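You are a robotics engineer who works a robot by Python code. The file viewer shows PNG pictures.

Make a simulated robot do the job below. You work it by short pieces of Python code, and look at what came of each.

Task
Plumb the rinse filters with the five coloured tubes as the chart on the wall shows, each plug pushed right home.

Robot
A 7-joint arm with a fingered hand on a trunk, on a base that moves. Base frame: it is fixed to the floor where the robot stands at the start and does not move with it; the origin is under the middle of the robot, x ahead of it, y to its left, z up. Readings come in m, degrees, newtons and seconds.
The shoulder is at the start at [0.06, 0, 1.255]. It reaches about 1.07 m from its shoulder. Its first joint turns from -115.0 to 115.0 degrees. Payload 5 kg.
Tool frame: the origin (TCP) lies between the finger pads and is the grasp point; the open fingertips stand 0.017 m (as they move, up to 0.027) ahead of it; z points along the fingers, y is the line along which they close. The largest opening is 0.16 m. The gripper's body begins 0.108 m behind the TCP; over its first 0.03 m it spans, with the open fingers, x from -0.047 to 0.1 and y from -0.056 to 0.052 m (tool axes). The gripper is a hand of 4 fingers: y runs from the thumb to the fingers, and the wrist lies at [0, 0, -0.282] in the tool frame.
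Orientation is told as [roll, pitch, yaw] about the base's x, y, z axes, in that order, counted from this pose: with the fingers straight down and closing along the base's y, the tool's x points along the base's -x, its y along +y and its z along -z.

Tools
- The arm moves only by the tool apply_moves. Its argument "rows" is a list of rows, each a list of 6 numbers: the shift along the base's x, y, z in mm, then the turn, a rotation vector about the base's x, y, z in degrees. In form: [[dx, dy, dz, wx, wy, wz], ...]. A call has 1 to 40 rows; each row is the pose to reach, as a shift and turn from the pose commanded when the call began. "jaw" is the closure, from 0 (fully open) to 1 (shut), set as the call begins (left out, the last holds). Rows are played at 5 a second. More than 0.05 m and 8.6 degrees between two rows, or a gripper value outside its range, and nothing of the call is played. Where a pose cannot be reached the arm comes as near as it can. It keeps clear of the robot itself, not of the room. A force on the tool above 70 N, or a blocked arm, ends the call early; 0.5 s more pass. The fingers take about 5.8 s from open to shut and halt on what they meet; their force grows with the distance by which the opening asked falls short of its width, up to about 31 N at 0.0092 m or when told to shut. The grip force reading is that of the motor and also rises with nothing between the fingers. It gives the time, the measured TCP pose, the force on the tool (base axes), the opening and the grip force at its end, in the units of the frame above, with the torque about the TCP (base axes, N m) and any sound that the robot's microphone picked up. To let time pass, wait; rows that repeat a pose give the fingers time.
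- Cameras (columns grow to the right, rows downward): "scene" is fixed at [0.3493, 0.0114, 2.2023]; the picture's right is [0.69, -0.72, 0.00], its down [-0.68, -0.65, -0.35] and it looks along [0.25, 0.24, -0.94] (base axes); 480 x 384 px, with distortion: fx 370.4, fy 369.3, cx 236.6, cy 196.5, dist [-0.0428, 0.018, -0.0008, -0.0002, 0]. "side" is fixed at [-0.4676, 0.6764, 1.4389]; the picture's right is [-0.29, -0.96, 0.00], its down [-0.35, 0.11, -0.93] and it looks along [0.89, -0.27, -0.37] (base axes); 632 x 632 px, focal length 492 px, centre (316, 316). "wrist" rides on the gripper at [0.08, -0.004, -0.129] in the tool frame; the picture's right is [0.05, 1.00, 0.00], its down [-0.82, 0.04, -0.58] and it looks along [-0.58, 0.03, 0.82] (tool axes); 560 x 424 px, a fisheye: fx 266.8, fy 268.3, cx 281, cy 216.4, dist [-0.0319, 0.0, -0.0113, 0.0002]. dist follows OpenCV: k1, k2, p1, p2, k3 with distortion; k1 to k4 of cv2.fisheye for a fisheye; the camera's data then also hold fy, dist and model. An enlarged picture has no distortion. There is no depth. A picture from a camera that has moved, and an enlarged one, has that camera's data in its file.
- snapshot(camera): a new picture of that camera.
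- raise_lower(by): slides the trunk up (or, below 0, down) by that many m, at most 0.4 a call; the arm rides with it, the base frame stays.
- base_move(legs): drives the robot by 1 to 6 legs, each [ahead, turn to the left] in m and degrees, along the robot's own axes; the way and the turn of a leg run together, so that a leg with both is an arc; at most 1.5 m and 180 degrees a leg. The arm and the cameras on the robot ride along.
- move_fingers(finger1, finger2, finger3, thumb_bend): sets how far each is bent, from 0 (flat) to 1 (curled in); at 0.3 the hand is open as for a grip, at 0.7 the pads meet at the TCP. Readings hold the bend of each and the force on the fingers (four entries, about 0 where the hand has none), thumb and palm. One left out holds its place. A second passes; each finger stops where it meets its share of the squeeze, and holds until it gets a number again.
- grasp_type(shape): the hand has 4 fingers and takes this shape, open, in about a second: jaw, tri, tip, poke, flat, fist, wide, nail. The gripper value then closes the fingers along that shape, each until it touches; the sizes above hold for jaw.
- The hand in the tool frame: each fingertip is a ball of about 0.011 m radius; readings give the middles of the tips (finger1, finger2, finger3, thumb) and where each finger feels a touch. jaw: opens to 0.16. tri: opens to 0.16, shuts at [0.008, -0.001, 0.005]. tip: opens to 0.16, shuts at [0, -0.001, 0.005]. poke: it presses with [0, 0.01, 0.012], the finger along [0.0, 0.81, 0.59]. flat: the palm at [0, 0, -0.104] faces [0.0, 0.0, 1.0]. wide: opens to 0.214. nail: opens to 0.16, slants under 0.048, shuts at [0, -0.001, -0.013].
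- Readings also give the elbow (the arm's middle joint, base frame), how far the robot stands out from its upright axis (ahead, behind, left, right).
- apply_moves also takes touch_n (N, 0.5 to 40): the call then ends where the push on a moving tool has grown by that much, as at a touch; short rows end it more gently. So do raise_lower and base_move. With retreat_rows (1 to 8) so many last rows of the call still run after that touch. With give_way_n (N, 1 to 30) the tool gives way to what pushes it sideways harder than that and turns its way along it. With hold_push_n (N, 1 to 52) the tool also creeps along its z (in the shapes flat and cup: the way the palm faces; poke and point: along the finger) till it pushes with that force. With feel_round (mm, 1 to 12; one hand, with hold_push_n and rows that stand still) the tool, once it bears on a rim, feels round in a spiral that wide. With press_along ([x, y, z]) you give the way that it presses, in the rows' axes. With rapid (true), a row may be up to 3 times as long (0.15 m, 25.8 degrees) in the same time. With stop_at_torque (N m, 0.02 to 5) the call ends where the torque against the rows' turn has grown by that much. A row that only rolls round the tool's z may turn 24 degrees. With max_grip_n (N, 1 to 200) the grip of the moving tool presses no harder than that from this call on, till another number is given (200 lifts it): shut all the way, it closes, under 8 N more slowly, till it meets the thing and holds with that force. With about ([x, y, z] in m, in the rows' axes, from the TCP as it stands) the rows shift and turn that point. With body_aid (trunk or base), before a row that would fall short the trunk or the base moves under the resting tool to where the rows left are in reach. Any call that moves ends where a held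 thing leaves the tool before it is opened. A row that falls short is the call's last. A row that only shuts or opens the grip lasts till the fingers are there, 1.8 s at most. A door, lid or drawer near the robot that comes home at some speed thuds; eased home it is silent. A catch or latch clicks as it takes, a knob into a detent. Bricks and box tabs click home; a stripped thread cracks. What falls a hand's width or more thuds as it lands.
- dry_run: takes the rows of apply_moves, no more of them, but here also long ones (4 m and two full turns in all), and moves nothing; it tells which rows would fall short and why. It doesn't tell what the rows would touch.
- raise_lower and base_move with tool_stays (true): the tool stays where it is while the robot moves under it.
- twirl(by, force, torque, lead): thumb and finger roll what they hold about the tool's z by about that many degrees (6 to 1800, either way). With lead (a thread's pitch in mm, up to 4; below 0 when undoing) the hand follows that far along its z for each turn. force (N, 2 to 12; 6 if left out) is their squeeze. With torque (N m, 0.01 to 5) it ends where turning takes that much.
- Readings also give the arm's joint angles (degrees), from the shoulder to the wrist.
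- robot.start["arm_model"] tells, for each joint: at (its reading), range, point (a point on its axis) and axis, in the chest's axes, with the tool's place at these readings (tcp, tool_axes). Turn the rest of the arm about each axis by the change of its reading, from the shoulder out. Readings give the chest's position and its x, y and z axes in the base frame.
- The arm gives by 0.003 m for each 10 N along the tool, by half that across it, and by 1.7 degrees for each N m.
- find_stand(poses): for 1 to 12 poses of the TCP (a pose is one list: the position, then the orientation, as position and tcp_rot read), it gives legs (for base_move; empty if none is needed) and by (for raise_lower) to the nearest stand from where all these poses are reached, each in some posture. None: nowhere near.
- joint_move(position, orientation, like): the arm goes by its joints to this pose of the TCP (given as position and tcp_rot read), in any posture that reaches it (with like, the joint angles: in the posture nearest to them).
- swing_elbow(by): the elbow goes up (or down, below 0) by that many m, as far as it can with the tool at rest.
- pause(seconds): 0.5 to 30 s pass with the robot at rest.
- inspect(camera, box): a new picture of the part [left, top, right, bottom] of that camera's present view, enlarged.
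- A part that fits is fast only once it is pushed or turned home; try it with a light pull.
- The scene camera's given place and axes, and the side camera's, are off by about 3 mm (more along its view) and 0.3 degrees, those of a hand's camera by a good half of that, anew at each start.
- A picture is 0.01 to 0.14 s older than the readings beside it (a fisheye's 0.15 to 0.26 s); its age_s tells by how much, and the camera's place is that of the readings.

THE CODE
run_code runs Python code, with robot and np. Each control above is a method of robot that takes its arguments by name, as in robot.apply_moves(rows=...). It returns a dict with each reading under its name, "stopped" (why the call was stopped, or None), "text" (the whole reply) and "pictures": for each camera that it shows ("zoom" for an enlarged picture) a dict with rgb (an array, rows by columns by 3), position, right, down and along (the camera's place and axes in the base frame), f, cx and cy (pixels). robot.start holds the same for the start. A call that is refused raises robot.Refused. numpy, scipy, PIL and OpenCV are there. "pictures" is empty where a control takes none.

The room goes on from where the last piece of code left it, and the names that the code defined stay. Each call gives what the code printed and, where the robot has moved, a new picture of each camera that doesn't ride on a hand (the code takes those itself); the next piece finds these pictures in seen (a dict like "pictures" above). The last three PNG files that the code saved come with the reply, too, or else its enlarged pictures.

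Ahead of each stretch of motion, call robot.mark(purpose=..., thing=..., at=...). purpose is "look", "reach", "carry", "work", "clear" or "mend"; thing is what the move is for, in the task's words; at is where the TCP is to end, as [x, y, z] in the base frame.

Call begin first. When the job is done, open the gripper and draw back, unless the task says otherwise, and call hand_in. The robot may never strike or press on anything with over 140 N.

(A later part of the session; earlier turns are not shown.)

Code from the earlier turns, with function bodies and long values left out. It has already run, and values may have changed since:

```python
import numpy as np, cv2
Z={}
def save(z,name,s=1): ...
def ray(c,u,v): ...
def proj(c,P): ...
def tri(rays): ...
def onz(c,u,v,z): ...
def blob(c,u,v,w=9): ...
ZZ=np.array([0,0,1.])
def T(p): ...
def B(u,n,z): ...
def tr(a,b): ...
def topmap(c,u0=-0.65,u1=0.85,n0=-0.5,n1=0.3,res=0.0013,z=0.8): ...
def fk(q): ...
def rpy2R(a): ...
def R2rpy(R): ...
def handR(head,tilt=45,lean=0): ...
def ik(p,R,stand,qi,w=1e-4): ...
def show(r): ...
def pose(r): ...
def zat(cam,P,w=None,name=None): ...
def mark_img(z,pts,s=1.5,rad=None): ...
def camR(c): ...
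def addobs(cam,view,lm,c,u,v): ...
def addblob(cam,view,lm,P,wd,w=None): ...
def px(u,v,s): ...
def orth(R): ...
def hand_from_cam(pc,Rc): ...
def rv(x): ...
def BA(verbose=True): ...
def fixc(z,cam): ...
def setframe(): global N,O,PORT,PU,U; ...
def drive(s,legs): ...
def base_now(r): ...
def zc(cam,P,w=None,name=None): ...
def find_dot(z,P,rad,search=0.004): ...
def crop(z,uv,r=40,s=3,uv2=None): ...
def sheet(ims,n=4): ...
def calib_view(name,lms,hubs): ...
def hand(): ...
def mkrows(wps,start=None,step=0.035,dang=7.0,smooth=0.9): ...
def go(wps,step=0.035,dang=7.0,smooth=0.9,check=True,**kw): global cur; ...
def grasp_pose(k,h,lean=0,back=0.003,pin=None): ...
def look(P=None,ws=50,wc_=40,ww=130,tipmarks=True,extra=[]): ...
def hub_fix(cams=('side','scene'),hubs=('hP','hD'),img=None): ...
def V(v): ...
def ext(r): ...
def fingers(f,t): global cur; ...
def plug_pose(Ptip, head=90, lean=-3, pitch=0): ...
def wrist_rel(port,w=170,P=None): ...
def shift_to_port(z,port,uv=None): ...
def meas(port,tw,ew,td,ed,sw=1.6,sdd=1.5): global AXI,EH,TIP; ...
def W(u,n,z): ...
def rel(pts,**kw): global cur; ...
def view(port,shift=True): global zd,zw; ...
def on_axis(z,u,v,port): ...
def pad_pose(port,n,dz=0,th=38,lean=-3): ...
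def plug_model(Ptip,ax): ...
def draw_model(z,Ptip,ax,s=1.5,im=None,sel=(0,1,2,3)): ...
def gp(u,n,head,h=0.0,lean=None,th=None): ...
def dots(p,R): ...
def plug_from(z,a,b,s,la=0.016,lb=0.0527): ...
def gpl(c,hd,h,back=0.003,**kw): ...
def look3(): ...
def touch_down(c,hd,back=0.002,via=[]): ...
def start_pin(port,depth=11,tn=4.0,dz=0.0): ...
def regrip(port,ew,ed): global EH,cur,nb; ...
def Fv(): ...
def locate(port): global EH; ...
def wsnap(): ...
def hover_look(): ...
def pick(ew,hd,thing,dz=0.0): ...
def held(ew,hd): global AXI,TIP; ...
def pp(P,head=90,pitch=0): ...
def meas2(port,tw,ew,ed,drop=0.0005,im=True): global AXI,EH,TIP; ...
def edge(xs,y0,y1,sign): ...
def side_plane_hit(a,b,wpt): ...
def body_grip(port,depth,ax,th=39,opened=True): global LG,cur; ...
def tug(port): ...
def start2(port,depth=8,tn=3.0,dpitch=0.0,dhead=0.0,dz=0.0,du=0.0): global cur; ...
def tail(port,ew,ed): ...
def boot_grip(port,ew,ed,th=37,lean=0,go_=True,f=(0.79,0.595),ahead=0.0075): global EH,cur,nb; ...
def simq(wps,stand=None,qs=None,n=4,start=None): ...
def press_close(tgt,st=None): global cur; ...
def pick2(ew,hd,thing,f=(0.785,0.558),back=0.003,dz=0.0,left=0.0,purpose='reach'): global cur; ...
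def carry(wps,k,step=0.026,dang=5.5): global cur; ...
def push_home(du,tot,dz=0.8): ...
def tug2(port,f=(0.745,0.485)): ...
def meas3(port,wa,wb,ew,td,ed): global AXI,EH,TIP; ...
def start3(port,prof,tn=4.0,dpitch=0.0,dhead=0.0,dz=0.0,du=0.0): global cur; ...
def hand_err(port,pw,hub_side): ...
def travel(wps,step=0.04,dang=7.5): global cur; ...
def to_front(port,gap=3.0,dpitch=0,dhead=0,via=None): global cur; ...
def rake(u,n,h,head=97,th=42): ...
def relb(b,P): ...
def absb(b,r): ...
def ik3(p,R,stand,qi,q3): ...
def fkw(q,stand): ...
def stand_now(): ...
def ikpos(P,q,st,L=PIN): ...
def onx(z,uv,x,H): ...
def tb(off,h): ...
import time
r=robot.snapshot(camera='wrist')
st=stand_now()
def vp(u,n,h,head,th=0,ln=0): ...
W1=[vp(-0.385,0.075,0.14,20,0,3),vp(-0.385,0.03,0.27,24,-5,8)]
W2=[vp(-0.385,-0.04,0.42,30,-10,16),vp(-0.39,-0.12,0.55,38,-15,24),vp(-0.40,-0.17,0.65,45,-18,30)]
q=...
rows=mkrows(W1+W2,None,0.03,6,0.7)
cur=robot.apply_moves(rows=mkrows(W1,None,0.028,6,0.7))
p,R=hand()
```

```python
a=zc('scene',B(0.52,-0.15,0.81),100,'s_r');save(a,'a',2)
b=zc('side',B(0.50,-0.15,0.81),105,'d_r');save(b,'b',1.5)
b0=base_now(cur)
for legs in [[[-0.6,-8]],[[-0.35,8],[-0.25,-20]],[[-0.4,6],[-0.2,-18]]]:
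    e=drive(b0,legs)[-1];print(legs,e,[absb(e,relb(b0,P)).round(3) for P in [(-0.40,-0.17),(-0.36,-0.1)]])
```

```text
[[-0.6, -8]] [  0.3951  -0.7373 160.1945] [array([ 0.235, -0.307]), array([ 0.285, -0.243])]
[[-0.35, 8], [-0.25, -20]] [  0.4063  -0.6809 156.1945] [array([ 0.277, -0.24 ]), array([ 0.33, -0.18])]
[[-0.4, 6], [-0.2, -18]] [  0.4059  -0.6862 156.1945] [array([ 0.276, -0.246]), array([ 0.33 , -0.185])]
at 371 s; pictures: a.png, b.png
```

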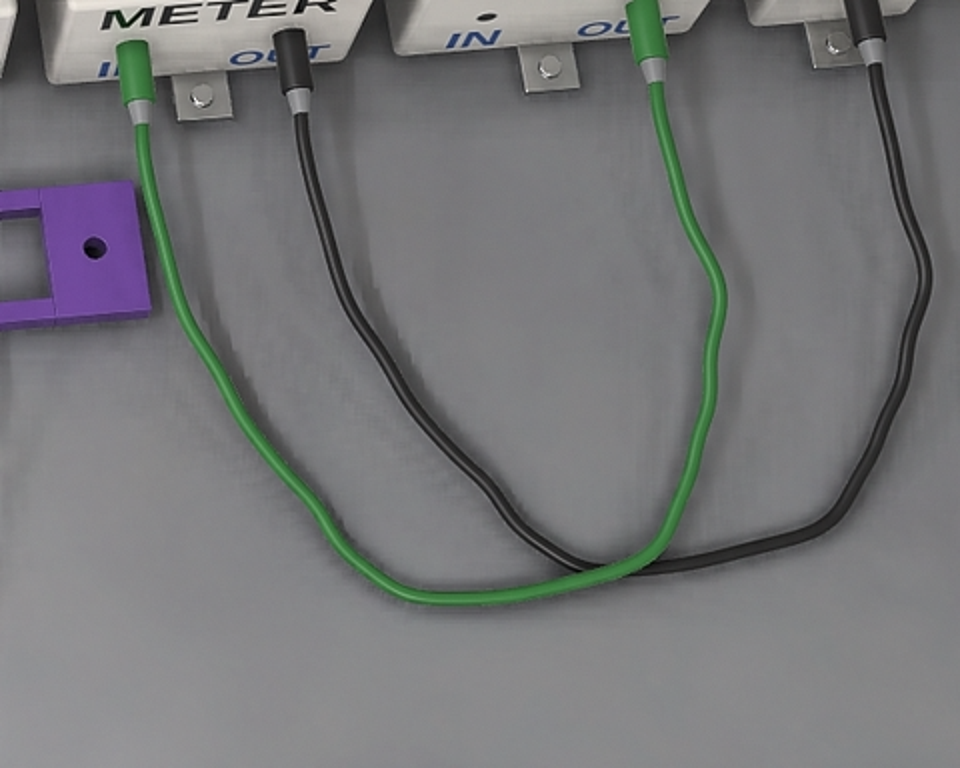

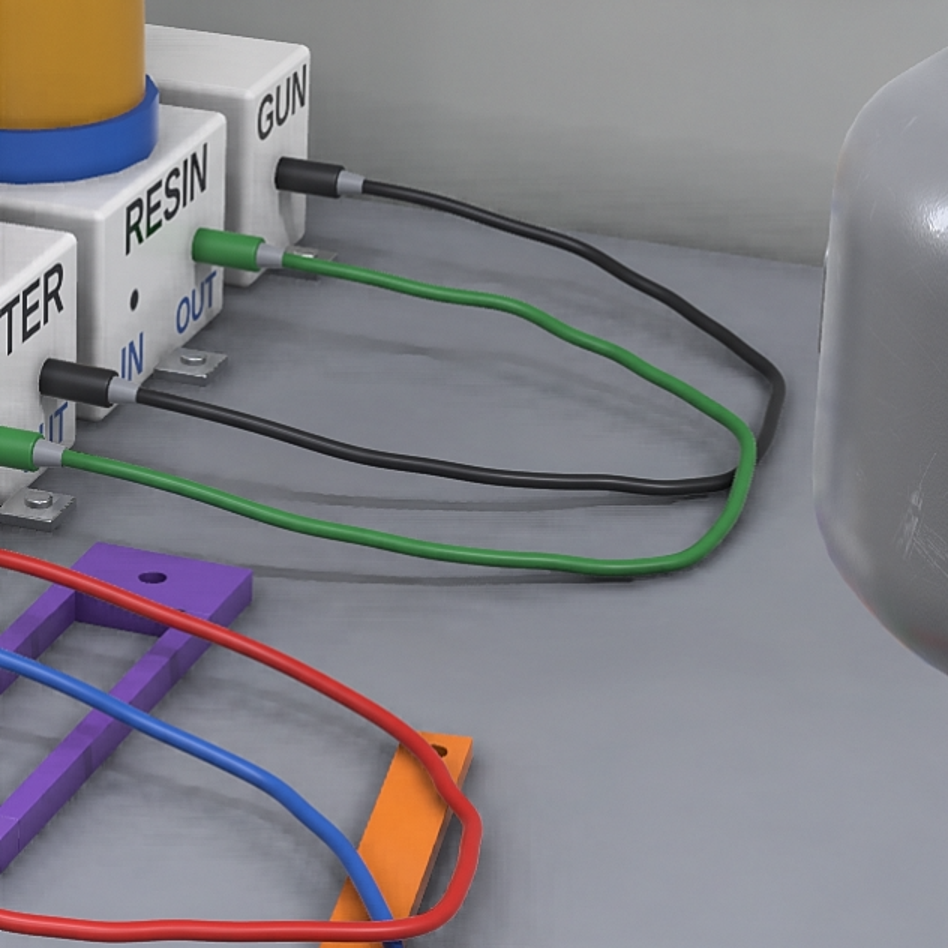

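```python
def curve3(za,A,sa,zb,Bp,sb):
    Bp=np.array(Bp,float);s=np.r_[0,np.cumsum(np.linalg.norm(np.diff(Bp,axis=0),axis=1))];t=np.linspace(0,s[-1],300);Bd=np.c_[np.interp(t,s,Bp[:,0]),np.interp(t,s,Bp[:,1])]
    rb=[ray(zb,*px(*b,sb)) for b in Bd];out=[]
    for a in A:
        ra=ray(za,*px(*a,sa));i=np.argmin([abs((r[0]-ra[0])@np.cross(r[1],ra[1])) for r in rb]);out.append(T(tri([ra,rb[i]])[0]))
    return np.array(out)
BLK=curve3(Z['s_r'],[(302,120),(318,215),(345,300),(380,352),(420,415),(460,458),(490,485),(520,528),(570,563)],2,Z['d_r'],[(135,396),(230,416),(330,450),(420,467),(500,478),(600,482),(680,487),(735,478)],1.5);print(BLK)
GRN=curve3(Z['s_r'],[(142,130),(160,230),(180,305),(215,365),(245,425),(280,470),(312,502),(345,550),(400,590)],2,Z['d_r'],[(62,458),(180,484),(290,520),(380,542),(470,555),(550,562),(630,568),(690,558),(730,520)],1.5);print(GRN)
rows=mkrows([vp(-0.37,-0.02,0.42,30,-10,16),vp(-0.355,-0.06,0.55,38,-15,24),vp(-0.36,-0.10,0.66,45,-18,30)],None,0.028,6,0.7);d=robot.dry_run(rows=rows)['text'];print(len(rows),d[:100])
if d.startswith('every row'):
    cur=robot.apply_moves(rows=rows);show(cur);ext(cur)
    hand();p,R=hand();save(zc('wrist',p,200,'lw'),'b',1.6);save(wsnap(),'c',1.6)
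```

```text
[[ 0.4589 -0.0381  0.8371]
 [ 0.4599 -0.0795  0.8338]
 [ 0.4672 -0.1146  0.8253]
 [ 0.4794 -0.1362  0.8194]
 [ 0.4925 -0.1631  0.8146]
 [ 0.5067 -0.1821  0.8115]
 [ 0.5177 -0.1935  0.8085]
 [ 0.5273 -0.212   0.8066]
 [ 0.5457 -0.2279  0.8042]]
[[ 0.3916 -0.0377  0.8391]
 [ 0.3935 -0.0809  0.836 ]
 [ 0.3985 -0.1116  0.8287]
 [ 0.4106 -0.1361  0.8205]
 [ 0.4201 -0.1616  0.8162]
 [ 0.4324 -0.1804  0.8117]
 [ 0.4442 -0.1942  0.8078]
 [ 0.455  -0.2145  0.8052]
 [ 0.4753 -0.2326  0.8027]]
17 every row is in reach
fingertips at the last pose, as now bent (base frame): [[0.301, 0.609, 1.401],
t 375.0 stopped None pos [-0.3593 -0.1009  1.4598] rot [-31.5, -15.6, -167.0] F [-0.2167 -0.0553 -0.4   ] q [71.8, -0.5, -11.4, 101.2, 8.1, 91.8, 90.7]
   bend [0.27, 0.75, 0.27, 0.56] ff [0.1, 8.8, 0.0, 0.0, 8.7, 0.0] w 0.0054 tips [[0.0305, 0.094, 0.005], [0.0007, 0.009, -0.0124], [-0.0296, 0.0954, 0.0049], [-0.0003, -0.0211, -0.0147]]
   ['touch: [-, [-0.0006, 0.0016, -0.0096], -, [0.0011, -0.0113, -0.0107]]']
at 377 s; pictures: scene, side, b.png, c.png
```

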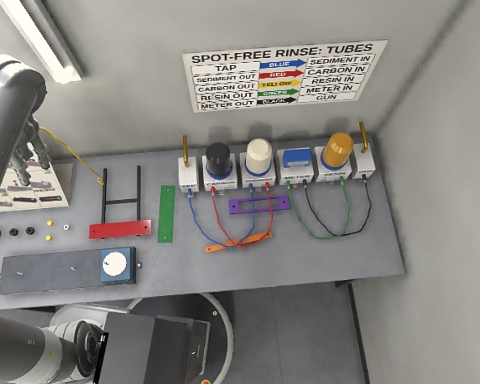

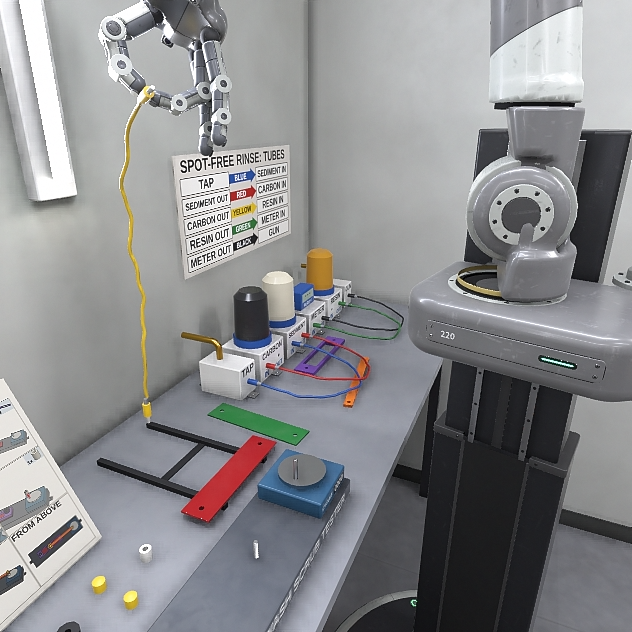

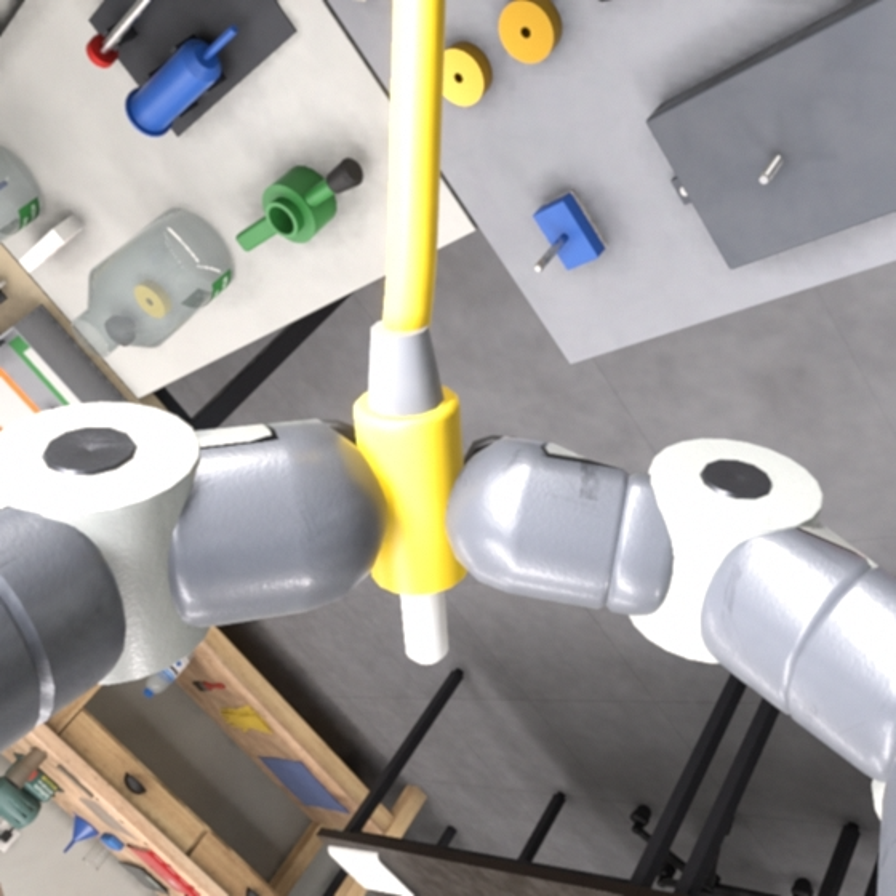

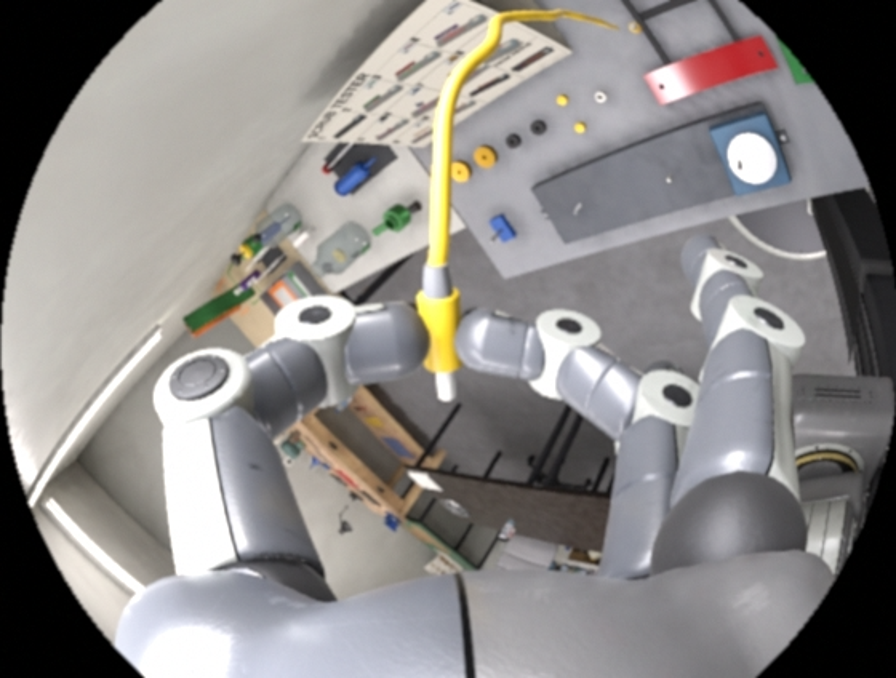

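```python
S=fixc(seen['scene'],'scene');D=fixc(seen['side'],'side')
PT_,e=tri([ray(S,103,184),ray(D,148.5,422)]);print(T(PT_),e)
b0=base_now(cur);r=relb(b0,T(PT_))
for legs in [[[-0.35,8],[-0.25,-20]],[[-0.25,14],[-0.35,-24]]]:
    print(legs)
    for s in drive(b0,legs)[9::10]: print(s.round(3),absb(s,r).round(3),'col',absb(s,[-0.26,-0.11]).round(3),'rear',absb(s,[-0.302,-0.2]).round(3))
```

```text
[-0.3194  0.0205  0.9102] [np.float64(0.00032882267645657786), np.float64(0.00032882267645652083)]
[[-0.35, 8], [-0.25, -20]]
[ -0.113  -0.587 169.795] [-0.267  0.003] col [ 0.162 -0.525] rear [ 0.22  -0.444]
[ -0.044  -0.599 171.395] [-0.215 -0.013] col [ 0.23  -0.529] rear [ 0.285 -0.446]
[  0.025  -0.608 172.995] [-0.162 -0.027] col [ 0.297 -0.531] rear [ 0.349 -0.447]
[  0.095  -0.616 174.595] [-0.108 -0.04 ] col [ 0.364 -0.531] rear [ 0.414 -0.445]
[  0.165  -0.622 176.195] [-0.054 -0.052] col [ 0.431 -0.529] rear [ 0.479 -0.442]
[  0.214  -0.627 172.195] [ 0.036 -0.043] col [ 0.487 -0.553] rear [ 0.541 -0.469]
[  0.264  -0.635 168.195] [ 0.126 -0.041] col [ 0.541 -0.581] rear [ 0.6   -0.501]
[  0.312  -0.647 164.195] [ 0.216 -0.044] col [ 0.592 -0.612] rear [ 0.657 -0.537]
[  0.36   -0.662 160.195] [ 0.306 -0.054] col [ 0.642 -0.647] rear [ 0.712 -0.576]
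[  0.406  -0.681 156.195] [ 0.395 -0.071] col [ 0.689 -0.685] rear [ 0.763 -0.62 ]
[[-0.25, 14], [-0.35, -24]]
[ -0.133  -0.583 170.995] [-0.299  0.004] col [ 0.141 -0.515] rear [ 0.197 -0.433]
[ -0.083  -0.59  173.795] [-0.278 -0.011] col [ 0.187 -0.508] rear [ 0.239 -0.424]
[ -0.033  -0.594 176.595] [-0.256 -0.026] col [ 0.233 -0.5  ] rear [ 0.28  -0.412]
[  0.017  -0.596 179.395] [-0.234 -0.039] col [ 0.278 -0.488] rear [ 0.321 -0.399]
[  0.067  -0.595 182.195] [-0.211 -0.051] col [ 0.322 -0.475] rear [ 0.361 -0.384]
[  0.137  -0.595 177.395] [-0.094 -0.03 ] col [ 0.401 -0.497] rear [ 0.447 -0.409]
[  0.206  -0.601 172.595] [ 0.024 -0.019] col [ 0.478 -0.526] rear [ 0.532 -0.442]
[  0.275  -0.613 167.795] [ 0.142 -0.018] col [ 0.553 -0.561] rear [ 0.613 -0.482]
[  0.343  -0.631 162.995] [ 0.26  -0.026] col [ 0.624 -0.602] rear [ 0.69  -0.528]
[  0.409  -0.654 158.195] [ 0.377 -0.045] col [ 0.691 -0.649] rear [ 0.764 -0.581]
at 377 s; pictures: none, as the robot has not moved
```

```python
P,e=tri([ray(S,105.5,262),ray(D,296,459)]);print('tester pin',T(P),e)
st=stand_now();legs=[[-0.35,8],[-0.24,-18]];bE=drive(b0,legs)[-1];print(bE)
WA=[vp(-0.39,-0.20,0.67,85,-18,18),vp(-0.42,-0.26,0.675,125,-18,5),vp(-0.44,-0.27,0.675,155,-18,-5)]
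q=np.array(cur['joint angles'])
for w in WA:
    q,e=ik3(*w,st,q,-10);print(q.round(0),round(e,4),T(w[0]+w[1]@[0,0,-0.282]))
pl=T(WA[-1][0])+0.125*np.array([np.cos(np.radians(160)),np.sin(np.radians(160)),0]);r=relb(b0,pl)
print('plug path',[absb(s,r).round(2).tolist() for s in drive(b0,legs)[::11]],'hand end',absb(bE,relb(b0,T(WA[-1][0]))))
rowsA=mkrows(WA,None,0.028,7,0.7);print(len(rowsA),robot.dry_run(rows=rowsA)['text'][:300])
stE=(bE[0],bE[1],bE[2],st[3])
for w in [vp(0.14,-0.30,0.58,180,-18,-8),vp(0.2,-0.3,0.5,185,-18,-8),vp(0.33,-0.28,0.38,190,-15,-10),vp(0.47,-0.22,0.2,195,-12,-10),vp(0.53,-0.16,0.08,200,-8,-10),vp(0.545,-0.14,0.012,202,-5,-10)]:
    q,e=ik3(*w,stE,q,0);print(q.round(0),round(e,4))
```

```text
tester pin [-0.3007 -0.279   0.9077] [np.float64(0.00019562620517199437), np.float64(0.00019562620517200207)]
[  0.3978  -0.6745 158.1945]
[ 61.   2. -10.  94. -21. 122.  58.] 0.0 [-0.2998 -0.1204  1.7251]
[ 40.   1. -10.  92. -46. 133.  34.] 0.0 [-0.4508 -0.1752  1.7422]
[ 25.  -2. -10.  95. -57. 127.  24.] 0.0 [-0.5289 -0.2544  1.7422]
plug path [[-0.55, -0.23], [-0.49, -0.26], [-0.42, -0.28], [-0.35, -0.3], [-0.29, -0.32], [-0.22, -0.32], [-0.14, -0.3], [-0.07, -0.28], [0.01, -0.27], [0.09, -0.27]] hand end [ 0.1963 -0.3302]
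19 every row is in reach
fingertips at the last pose, as now bent (base frame): [[0.174, 0.671, 1.472], [0.103, 0.614, 1.49], [0.196, 0.619, 1.49], [0.076, 0.602, 1.489]]
[ 26.   0.  -0. 107. -48.  96.  19.] 0.0
[ 32.  -3.  -0. 123. -43.  76.  21.] 0.0
[ 55.   0.  -0. 140. -39.  40.  18.] 0.0
[ 81.  33.  -0. 133. -90.   7.  59.] 0.0
[ 89.  55.  -0. 112. -99.  -1.  59.] 0.0
[  92.   66.   -0.  101. -128.   -5.   86.] 0.0
at 381 s; pictures: scene, side
```

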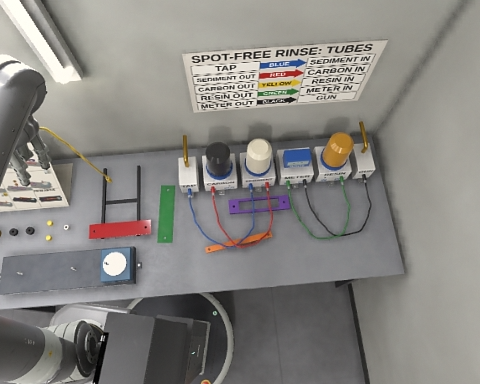

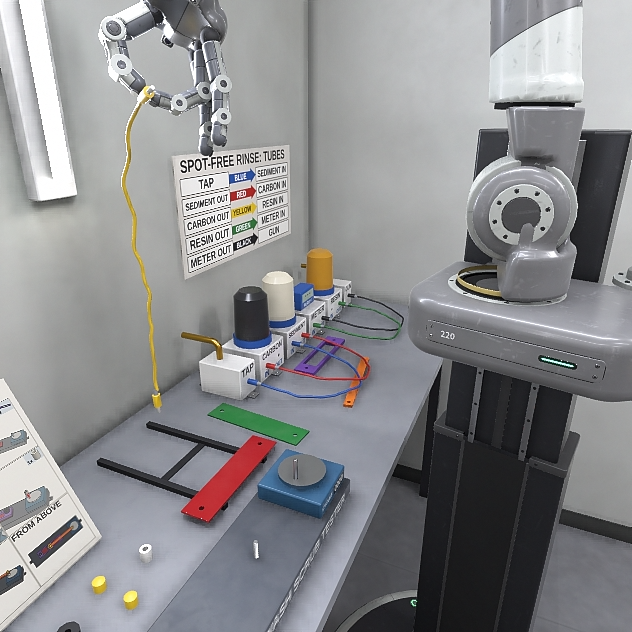

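```python
WA=[vp(-0.365,-0.17,0.675,88,-18,17),vp(-0.37,-0.21,0.685,130,-18,4)]
rowsA=mkrows(WA,None,0.025,6.5,0.7);d=robot.dry_run(rows=rowsA)['text'];print(len(rowsA),d[:60])
if d.startswith('every row'):
    cur=robot.apply_moves(rows=rowsA);show(cur);ext(cur)
    if cur['stopped'] is None and cur['finger forces'][1]>6:
        cur=robot.base_move(legs=legs);show(cur);ext(cur);print(base_now(cur))
    p,R=hand();save(zc('wrist',p,200,'lw'),'b',1.6);save(wsnap(),'c',1.6)
```

```text
16 every row is in reach
fingertips at the last pose, as now be
t 388.8 stopped None pos [-0.3707 -0.2099  1.4888] rot [-4.0, -17.9, -89.6] F [ 0.2821 -0.0202 -0.5   ] q [58.5, 4.9, 2.3, 85.7, -54.4, 137.6, 19.0]
   bend [0.27, 0.75, 0.27, 0.56] ff [0.0, 8.0, 0.0, 0.0, 8.4, 0.1] w 0.0048 tips [[0.0305, 0.094, 0.005], [-0.0002, 0.0078, -0.0124], [-0.0296, 0.0954, 0.0049], [-0.0001, -0.0209, -0.0132]]
   ['touch: [-, [-0.0027, 0.0013, -0.0036], -, [-0.0024, -0.0132, -0.0038]]']
t 393.2 stopped None pos [ 0.2866 -0.285   1.4876] rot [-4.1, -18.0, -100.4] F [-0.5541  0.1816 -1.3   ] q [58.5, 4.9, 2.3, 85.7, -54.4, 137.6, 19.1]
   bend [0.27, 0.75, 0.27, 0.57] ff [0.0, 9.1, 0.0, 0.0, 9.0, 0.0] w 0.0024 tips [[0.0305, 0.094, 0.005], [0.0001, 0.0077, -0.012], [-0.0296, 0.0954, 0.0049], [0.0, -0.0216, -0.0144]]
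   ['touch: [-, [-0.0041, 0.0017, -0.0023], -, [-0.0043, -0.012, -0.0025]]']
[  0.4079  -0.6786 157.3945]
at 395 s; pictures: scene, side, b.png, c.png
```

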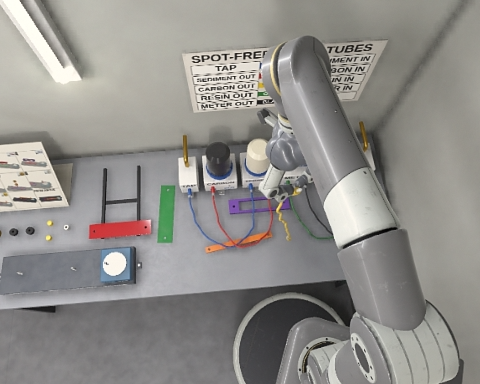

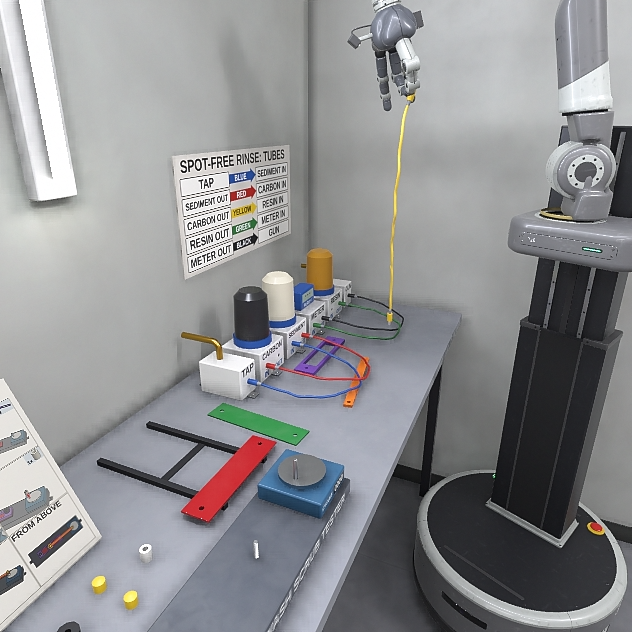

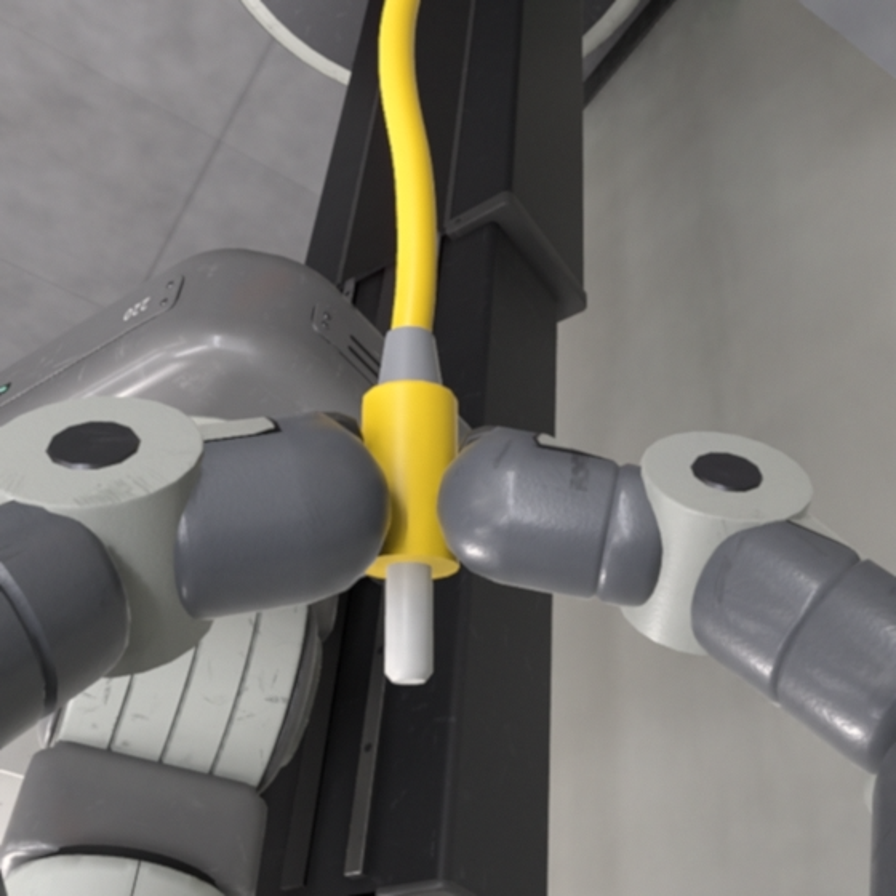

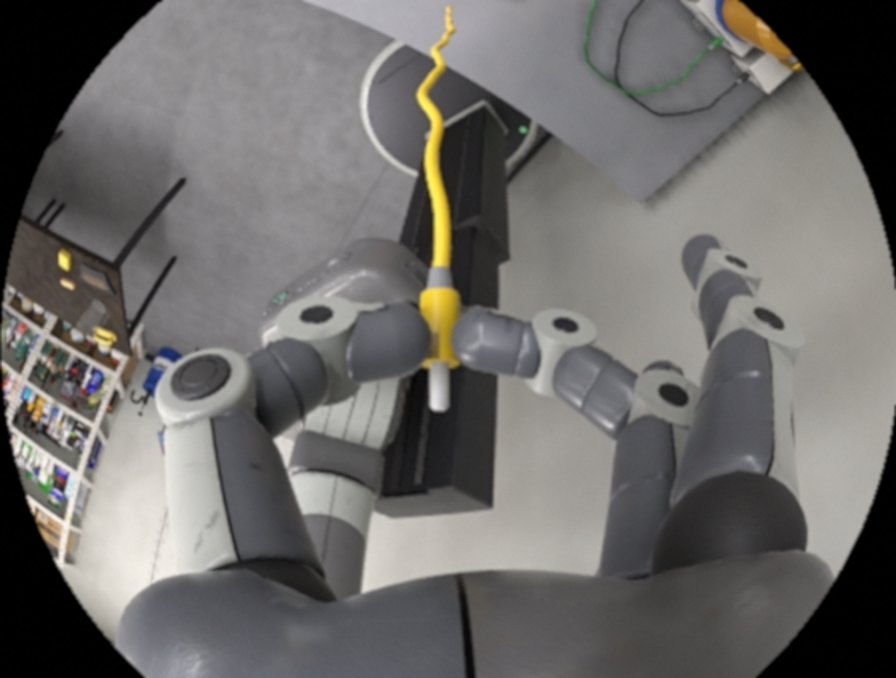

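```python
WL=[vp(0.16,-0.30,0.665,150,-18,0),vp(0.06,-0.305,0.61,172,-18,-4),vp(0.10,-0.305,0.54,180,-18,-6),vp(0.23,-0.30,0.42,184,-12,-6),vp(0.38,-0.29,0.27,187,0,-6),vp(0.48,-0.27,0.14,190,12,-6)]
cur=robot.apply_moves(rows=mkrows(WL,(p,R),0.04,7.5,0.8));show(cur);ext(cur)
p,R=hand();save(zc('wrist',p,200,'lw'),'b',1.6);save(zc('scene',B(0.3,-0.25,0.8),230,'all'),'a',2);save(zc('side',B(0.25,-0.28,0.85),200,'alld'),'c',1.5)
```

```text
t 404.0 stopped None pos [ 0.4826 -0.271   0.9394] rot [6.3, 11.9, -29.6] F [-0.3577 -0.0452 -0.6   ] q [110.9, 45.3, 16.9, 124.4, -0.2, 17.3, -50.0]
   bend [0.27, 0.75, 0.27, 0.57] ff [0.0, 8.7, 0.1, 0.0, 8.5, 0.0] w 0.0025 tips [[0.0305, 0.094, 0.005], [0.0001, 0.0077, -0.012], [-0.0296, 0.0954, 0.0049], [0.0004, -0.0211, -0.0135]]
   ['touch: [-, [-0.0037, 0.0021, -0.0014], -, [-0.0032, -0.0139, -0.0035]]']
at 404 s; pictures: scene, side, b.png, a.png, c.png
```

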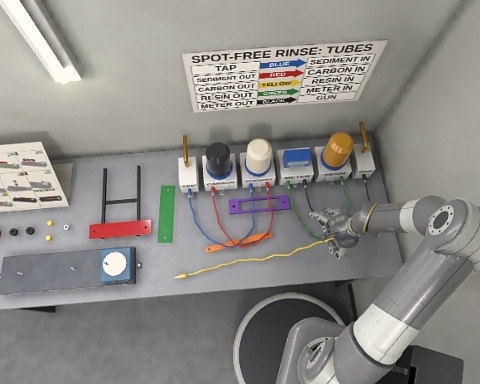

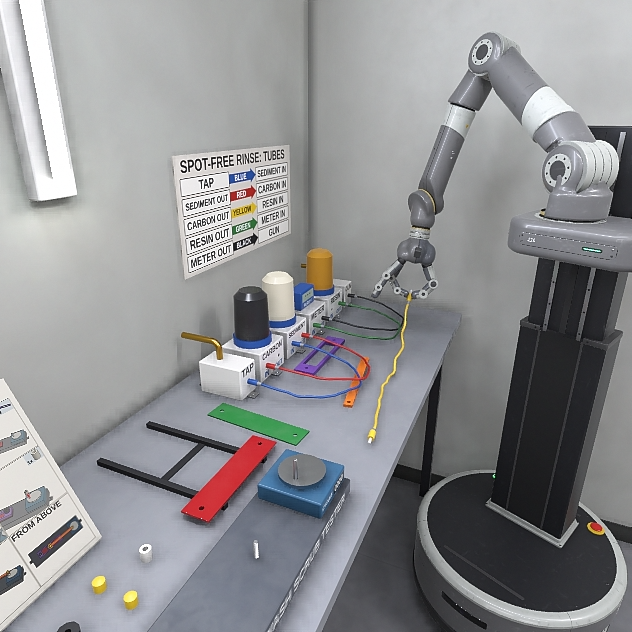

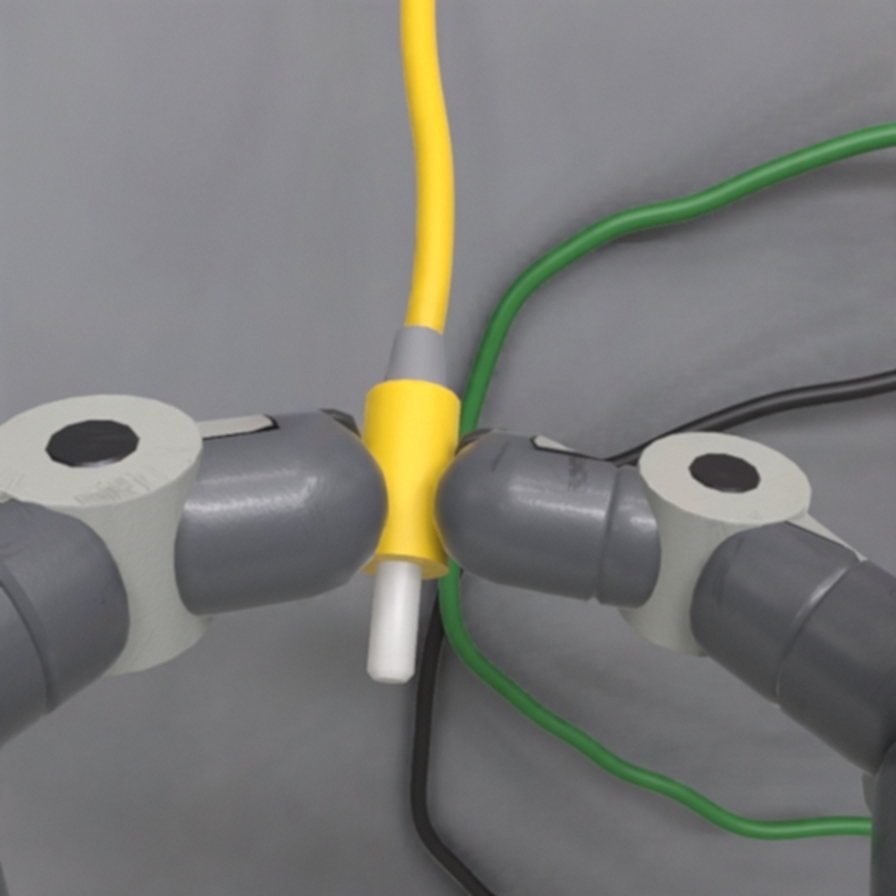

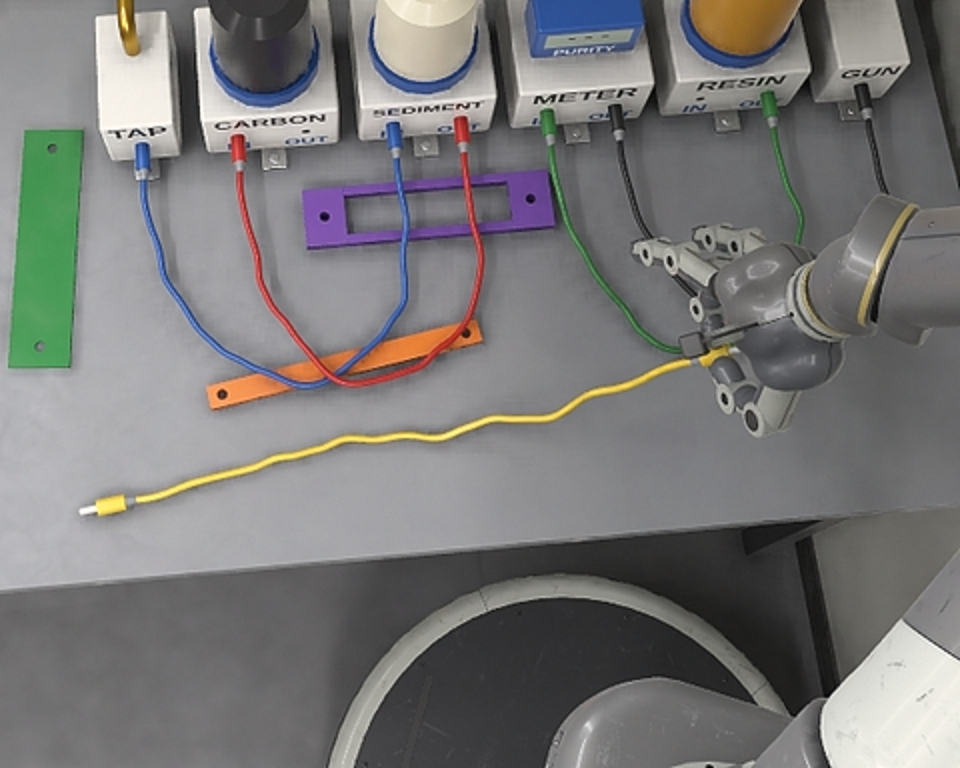

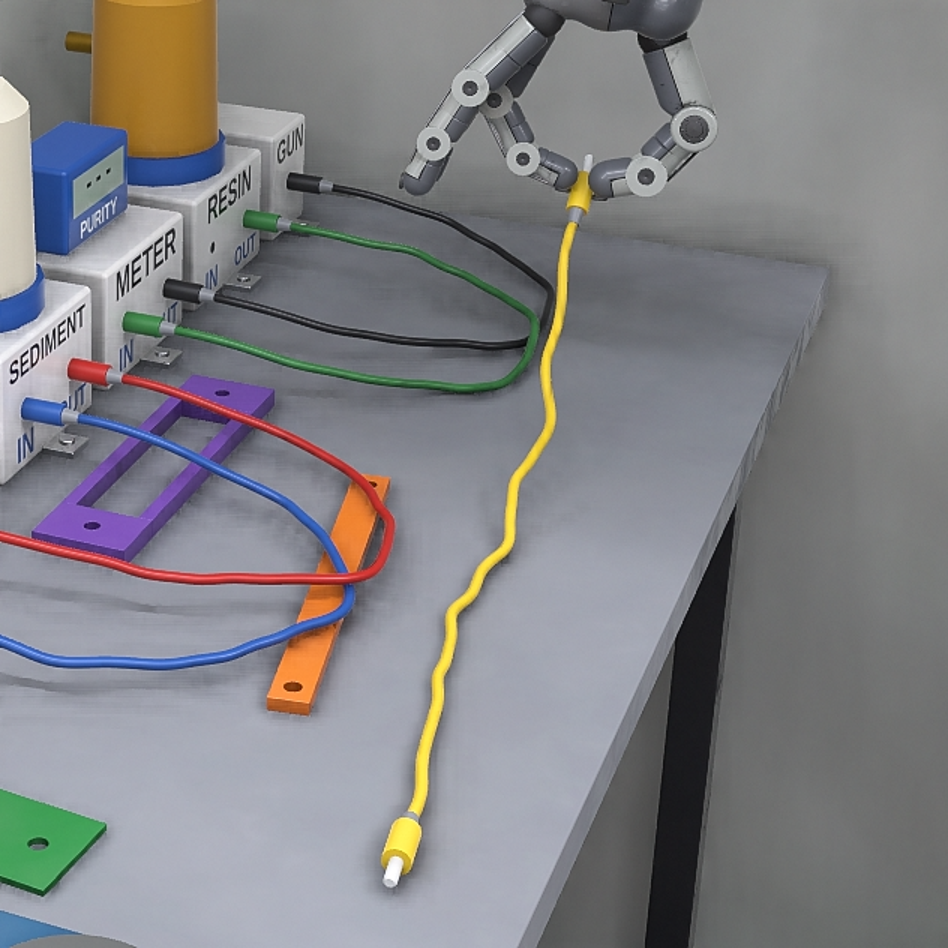

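```python
p,R=hand();PC=np.array([-0.004,-0.006,-0.002])
def cp(u,n,h,head,th,ln):
    R_=handR(head,th,ln);return B(u,n,0.8+h)-R_@PC,R_
WS=[cp(0.503,-0.195,0.11,198,15,-11),cp(0.521,-0.150,0.06,203,18,-15),(*cp(0.528,-0.146,0.028,204,20,-15),2.5)]
robot.mark(purpose='carry',thing='yellow tube plug, to lie in front of RESIN IN',at=WS[-1][0].tolist())
print([T(WS[-1][0]+WS[-1][1]@np.array(t)).round(3) for t in cur['fingertips']])
rows=mkrows(WS,(p,R),0.026,5,0.7);d=robot.dry_run(rows=rows)['text'];print(len(rows),d[:200])
if d.startswith('every row'):
    cur=robot.apply_moves(rows=rows);show(cur);ext(cur);hand()
    p,R=hand();save(zc('wrist',p,200,'lw'),'b',1.6);save(zc('scene',B(0.3,-0.25,0.8),230,'all'),'a',2);save(zc('side',p,60,'ld'),'c',1.5)
```

```text
[array([ 0.457, -0.073,  0.859]), array([ 0.523, -0.137,  0.842]), array([ 0.506, -0.044,  0.84 ]), array([ 0.535, -0.162,  0.836])]
11 every row is in reach
fingertips at the last pose, as now bent (base frame): [[0.907, 0.168, 0.861], [0.914, 0.077, 0.844], [0.962, 0.157, 0.841], [0.907, 0.049, 0.838]]
t 406.5 stopped None pos [ 0.5239 -0.1421  0.8307] rot [15.7, 19.0, -11.8] F [0.7357 0.3726 0.2   ] q [103.2, 70.4, 7.2, 86.7, 17.6, 41.2, -94.5]
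   bend [0.27, 0.75, 0.27, 0.57] ff [0.0, 8.7, 0.1, 0.2, 8.9, 0.0] w 0.0028 tips [[0.0305, 0.094, 0.005], [-0.0004, 0.0077, -0.0122], [-0.0296, 0.0954, 0.0049], [0.0004, -0.0211, -0.0135]]
   ['touch: [-, [-0.0034, 0.0015, -0.002], -, [-0.0048, -0.0131, -0.0011]]']
at 407 s; pictures: scene, side, b.png, a.png, c.png
```

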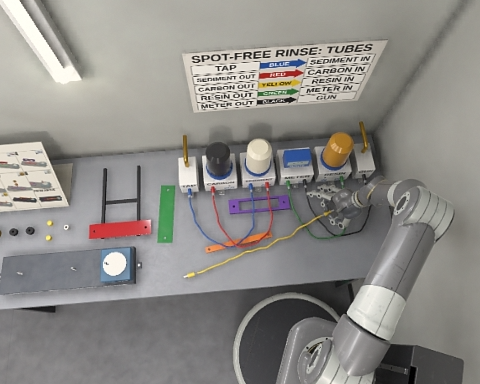

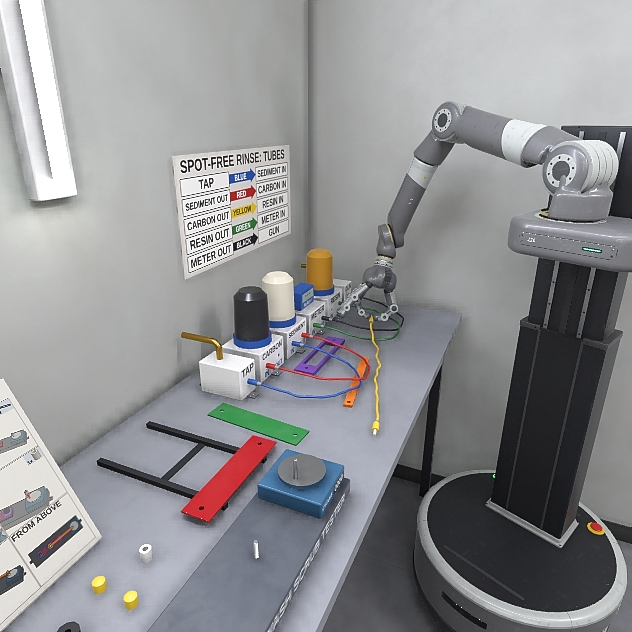

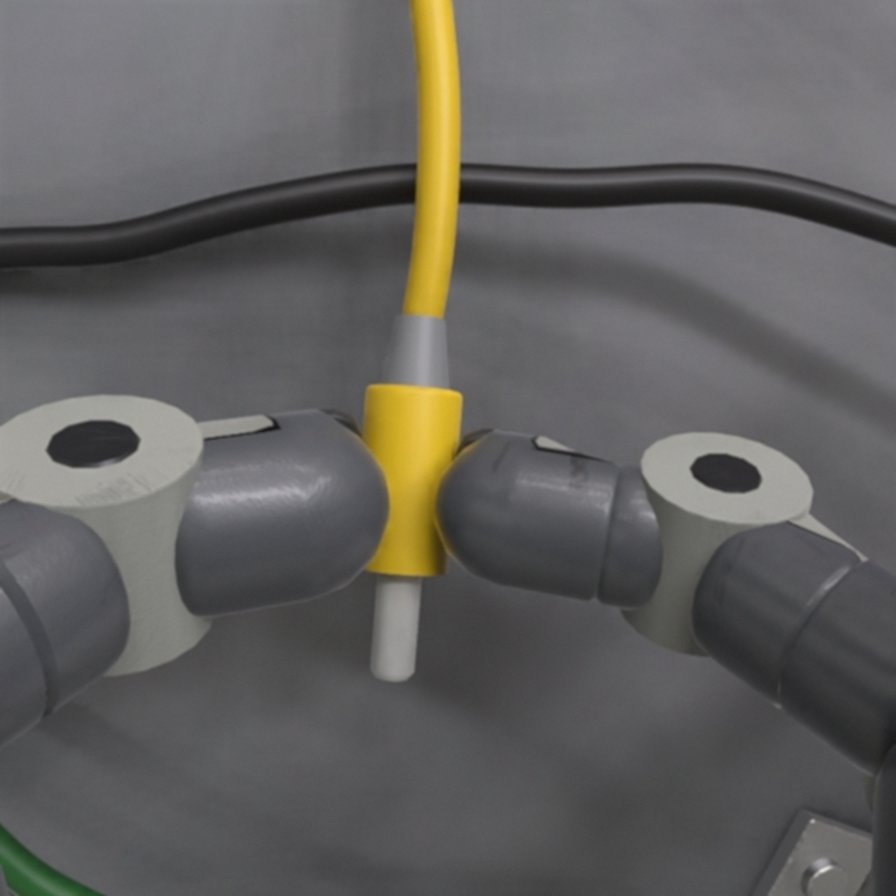

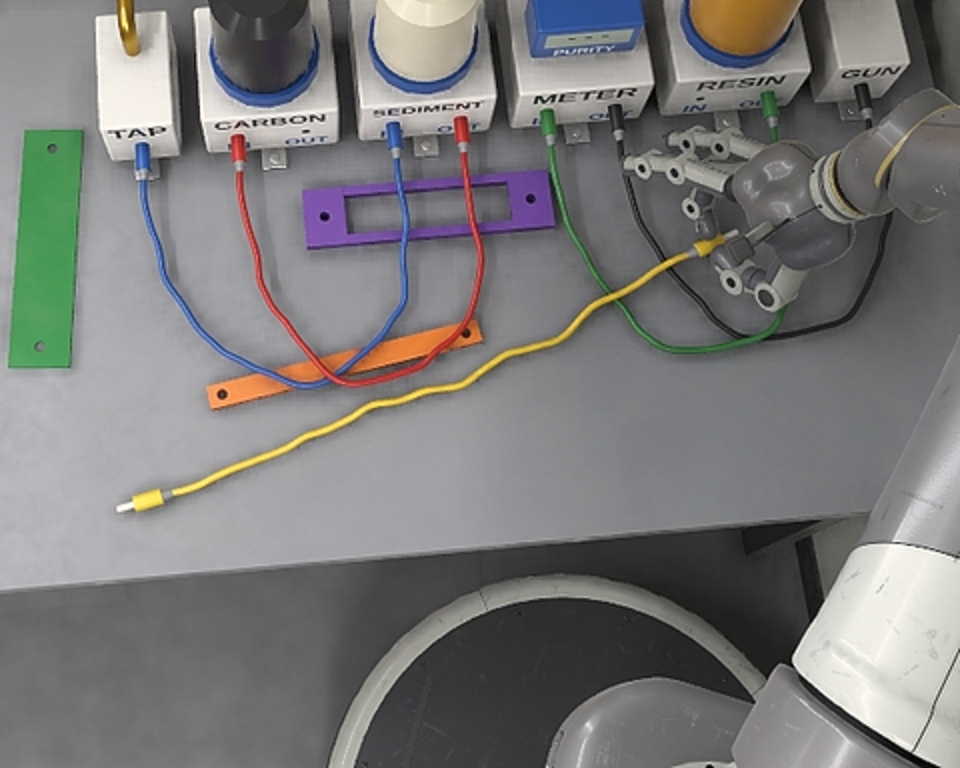

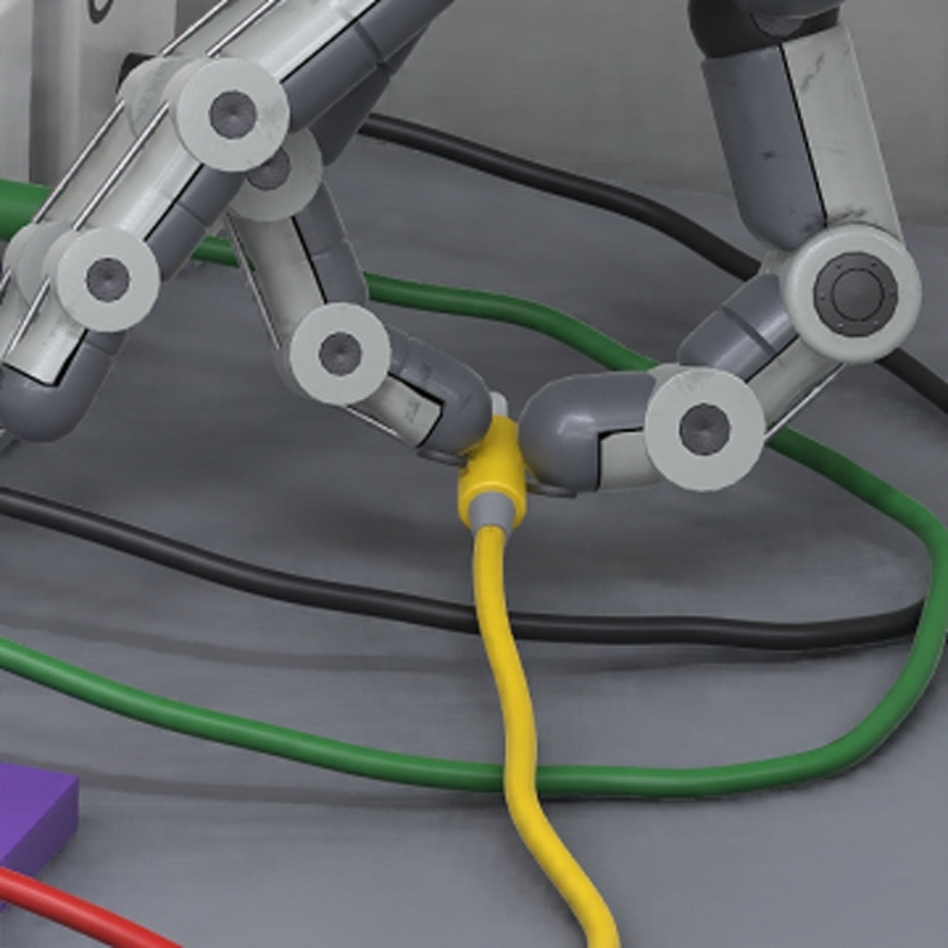

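```python
robot.mark(purpose='clear',thing='yellow tube plug',at=(p+W(-0.01,-0.03,0.08)).tolist())
cur=robot.move_fingers(thumb_bend=0.50);show(cur);ext(cur);hand()
p,R=hand();save(zc('wrist',p,200,'lw'),'b',1.6);save(zc('scene',B(0.51,-0.16,0.82),60,'ls'),'a',2);save(zc('side',p,60,'ld'),'c',1.5)
```

```text
t 407.9 stopped None pos [ 0.5242 -0.1416  0.8313] rot [15.4, 19.2, -11.7] F [ 0.5642 -0.0405 -0.5   ] q [102.9, 70.4, 6.9, 86.3, 17.2, 41.9, -94.4]
   bend [0.27, 0.75, 0.27, 0.51] ff [0.1, 0.0, 0.0, 0.0, 0.0, 0.1] w 0.1218 tips [[0.0305, 0.094, 0.005], [-0.0004, 0.0077, -0.0122], [-0.0296, 0.0954, 0.0049], [0.0, -0.0378, -0.0049]]
   ['mean force: [0.15, 0.17, 0.0]']
at 408 s; pictures: scene, side, b.png, a.png, c.png
```

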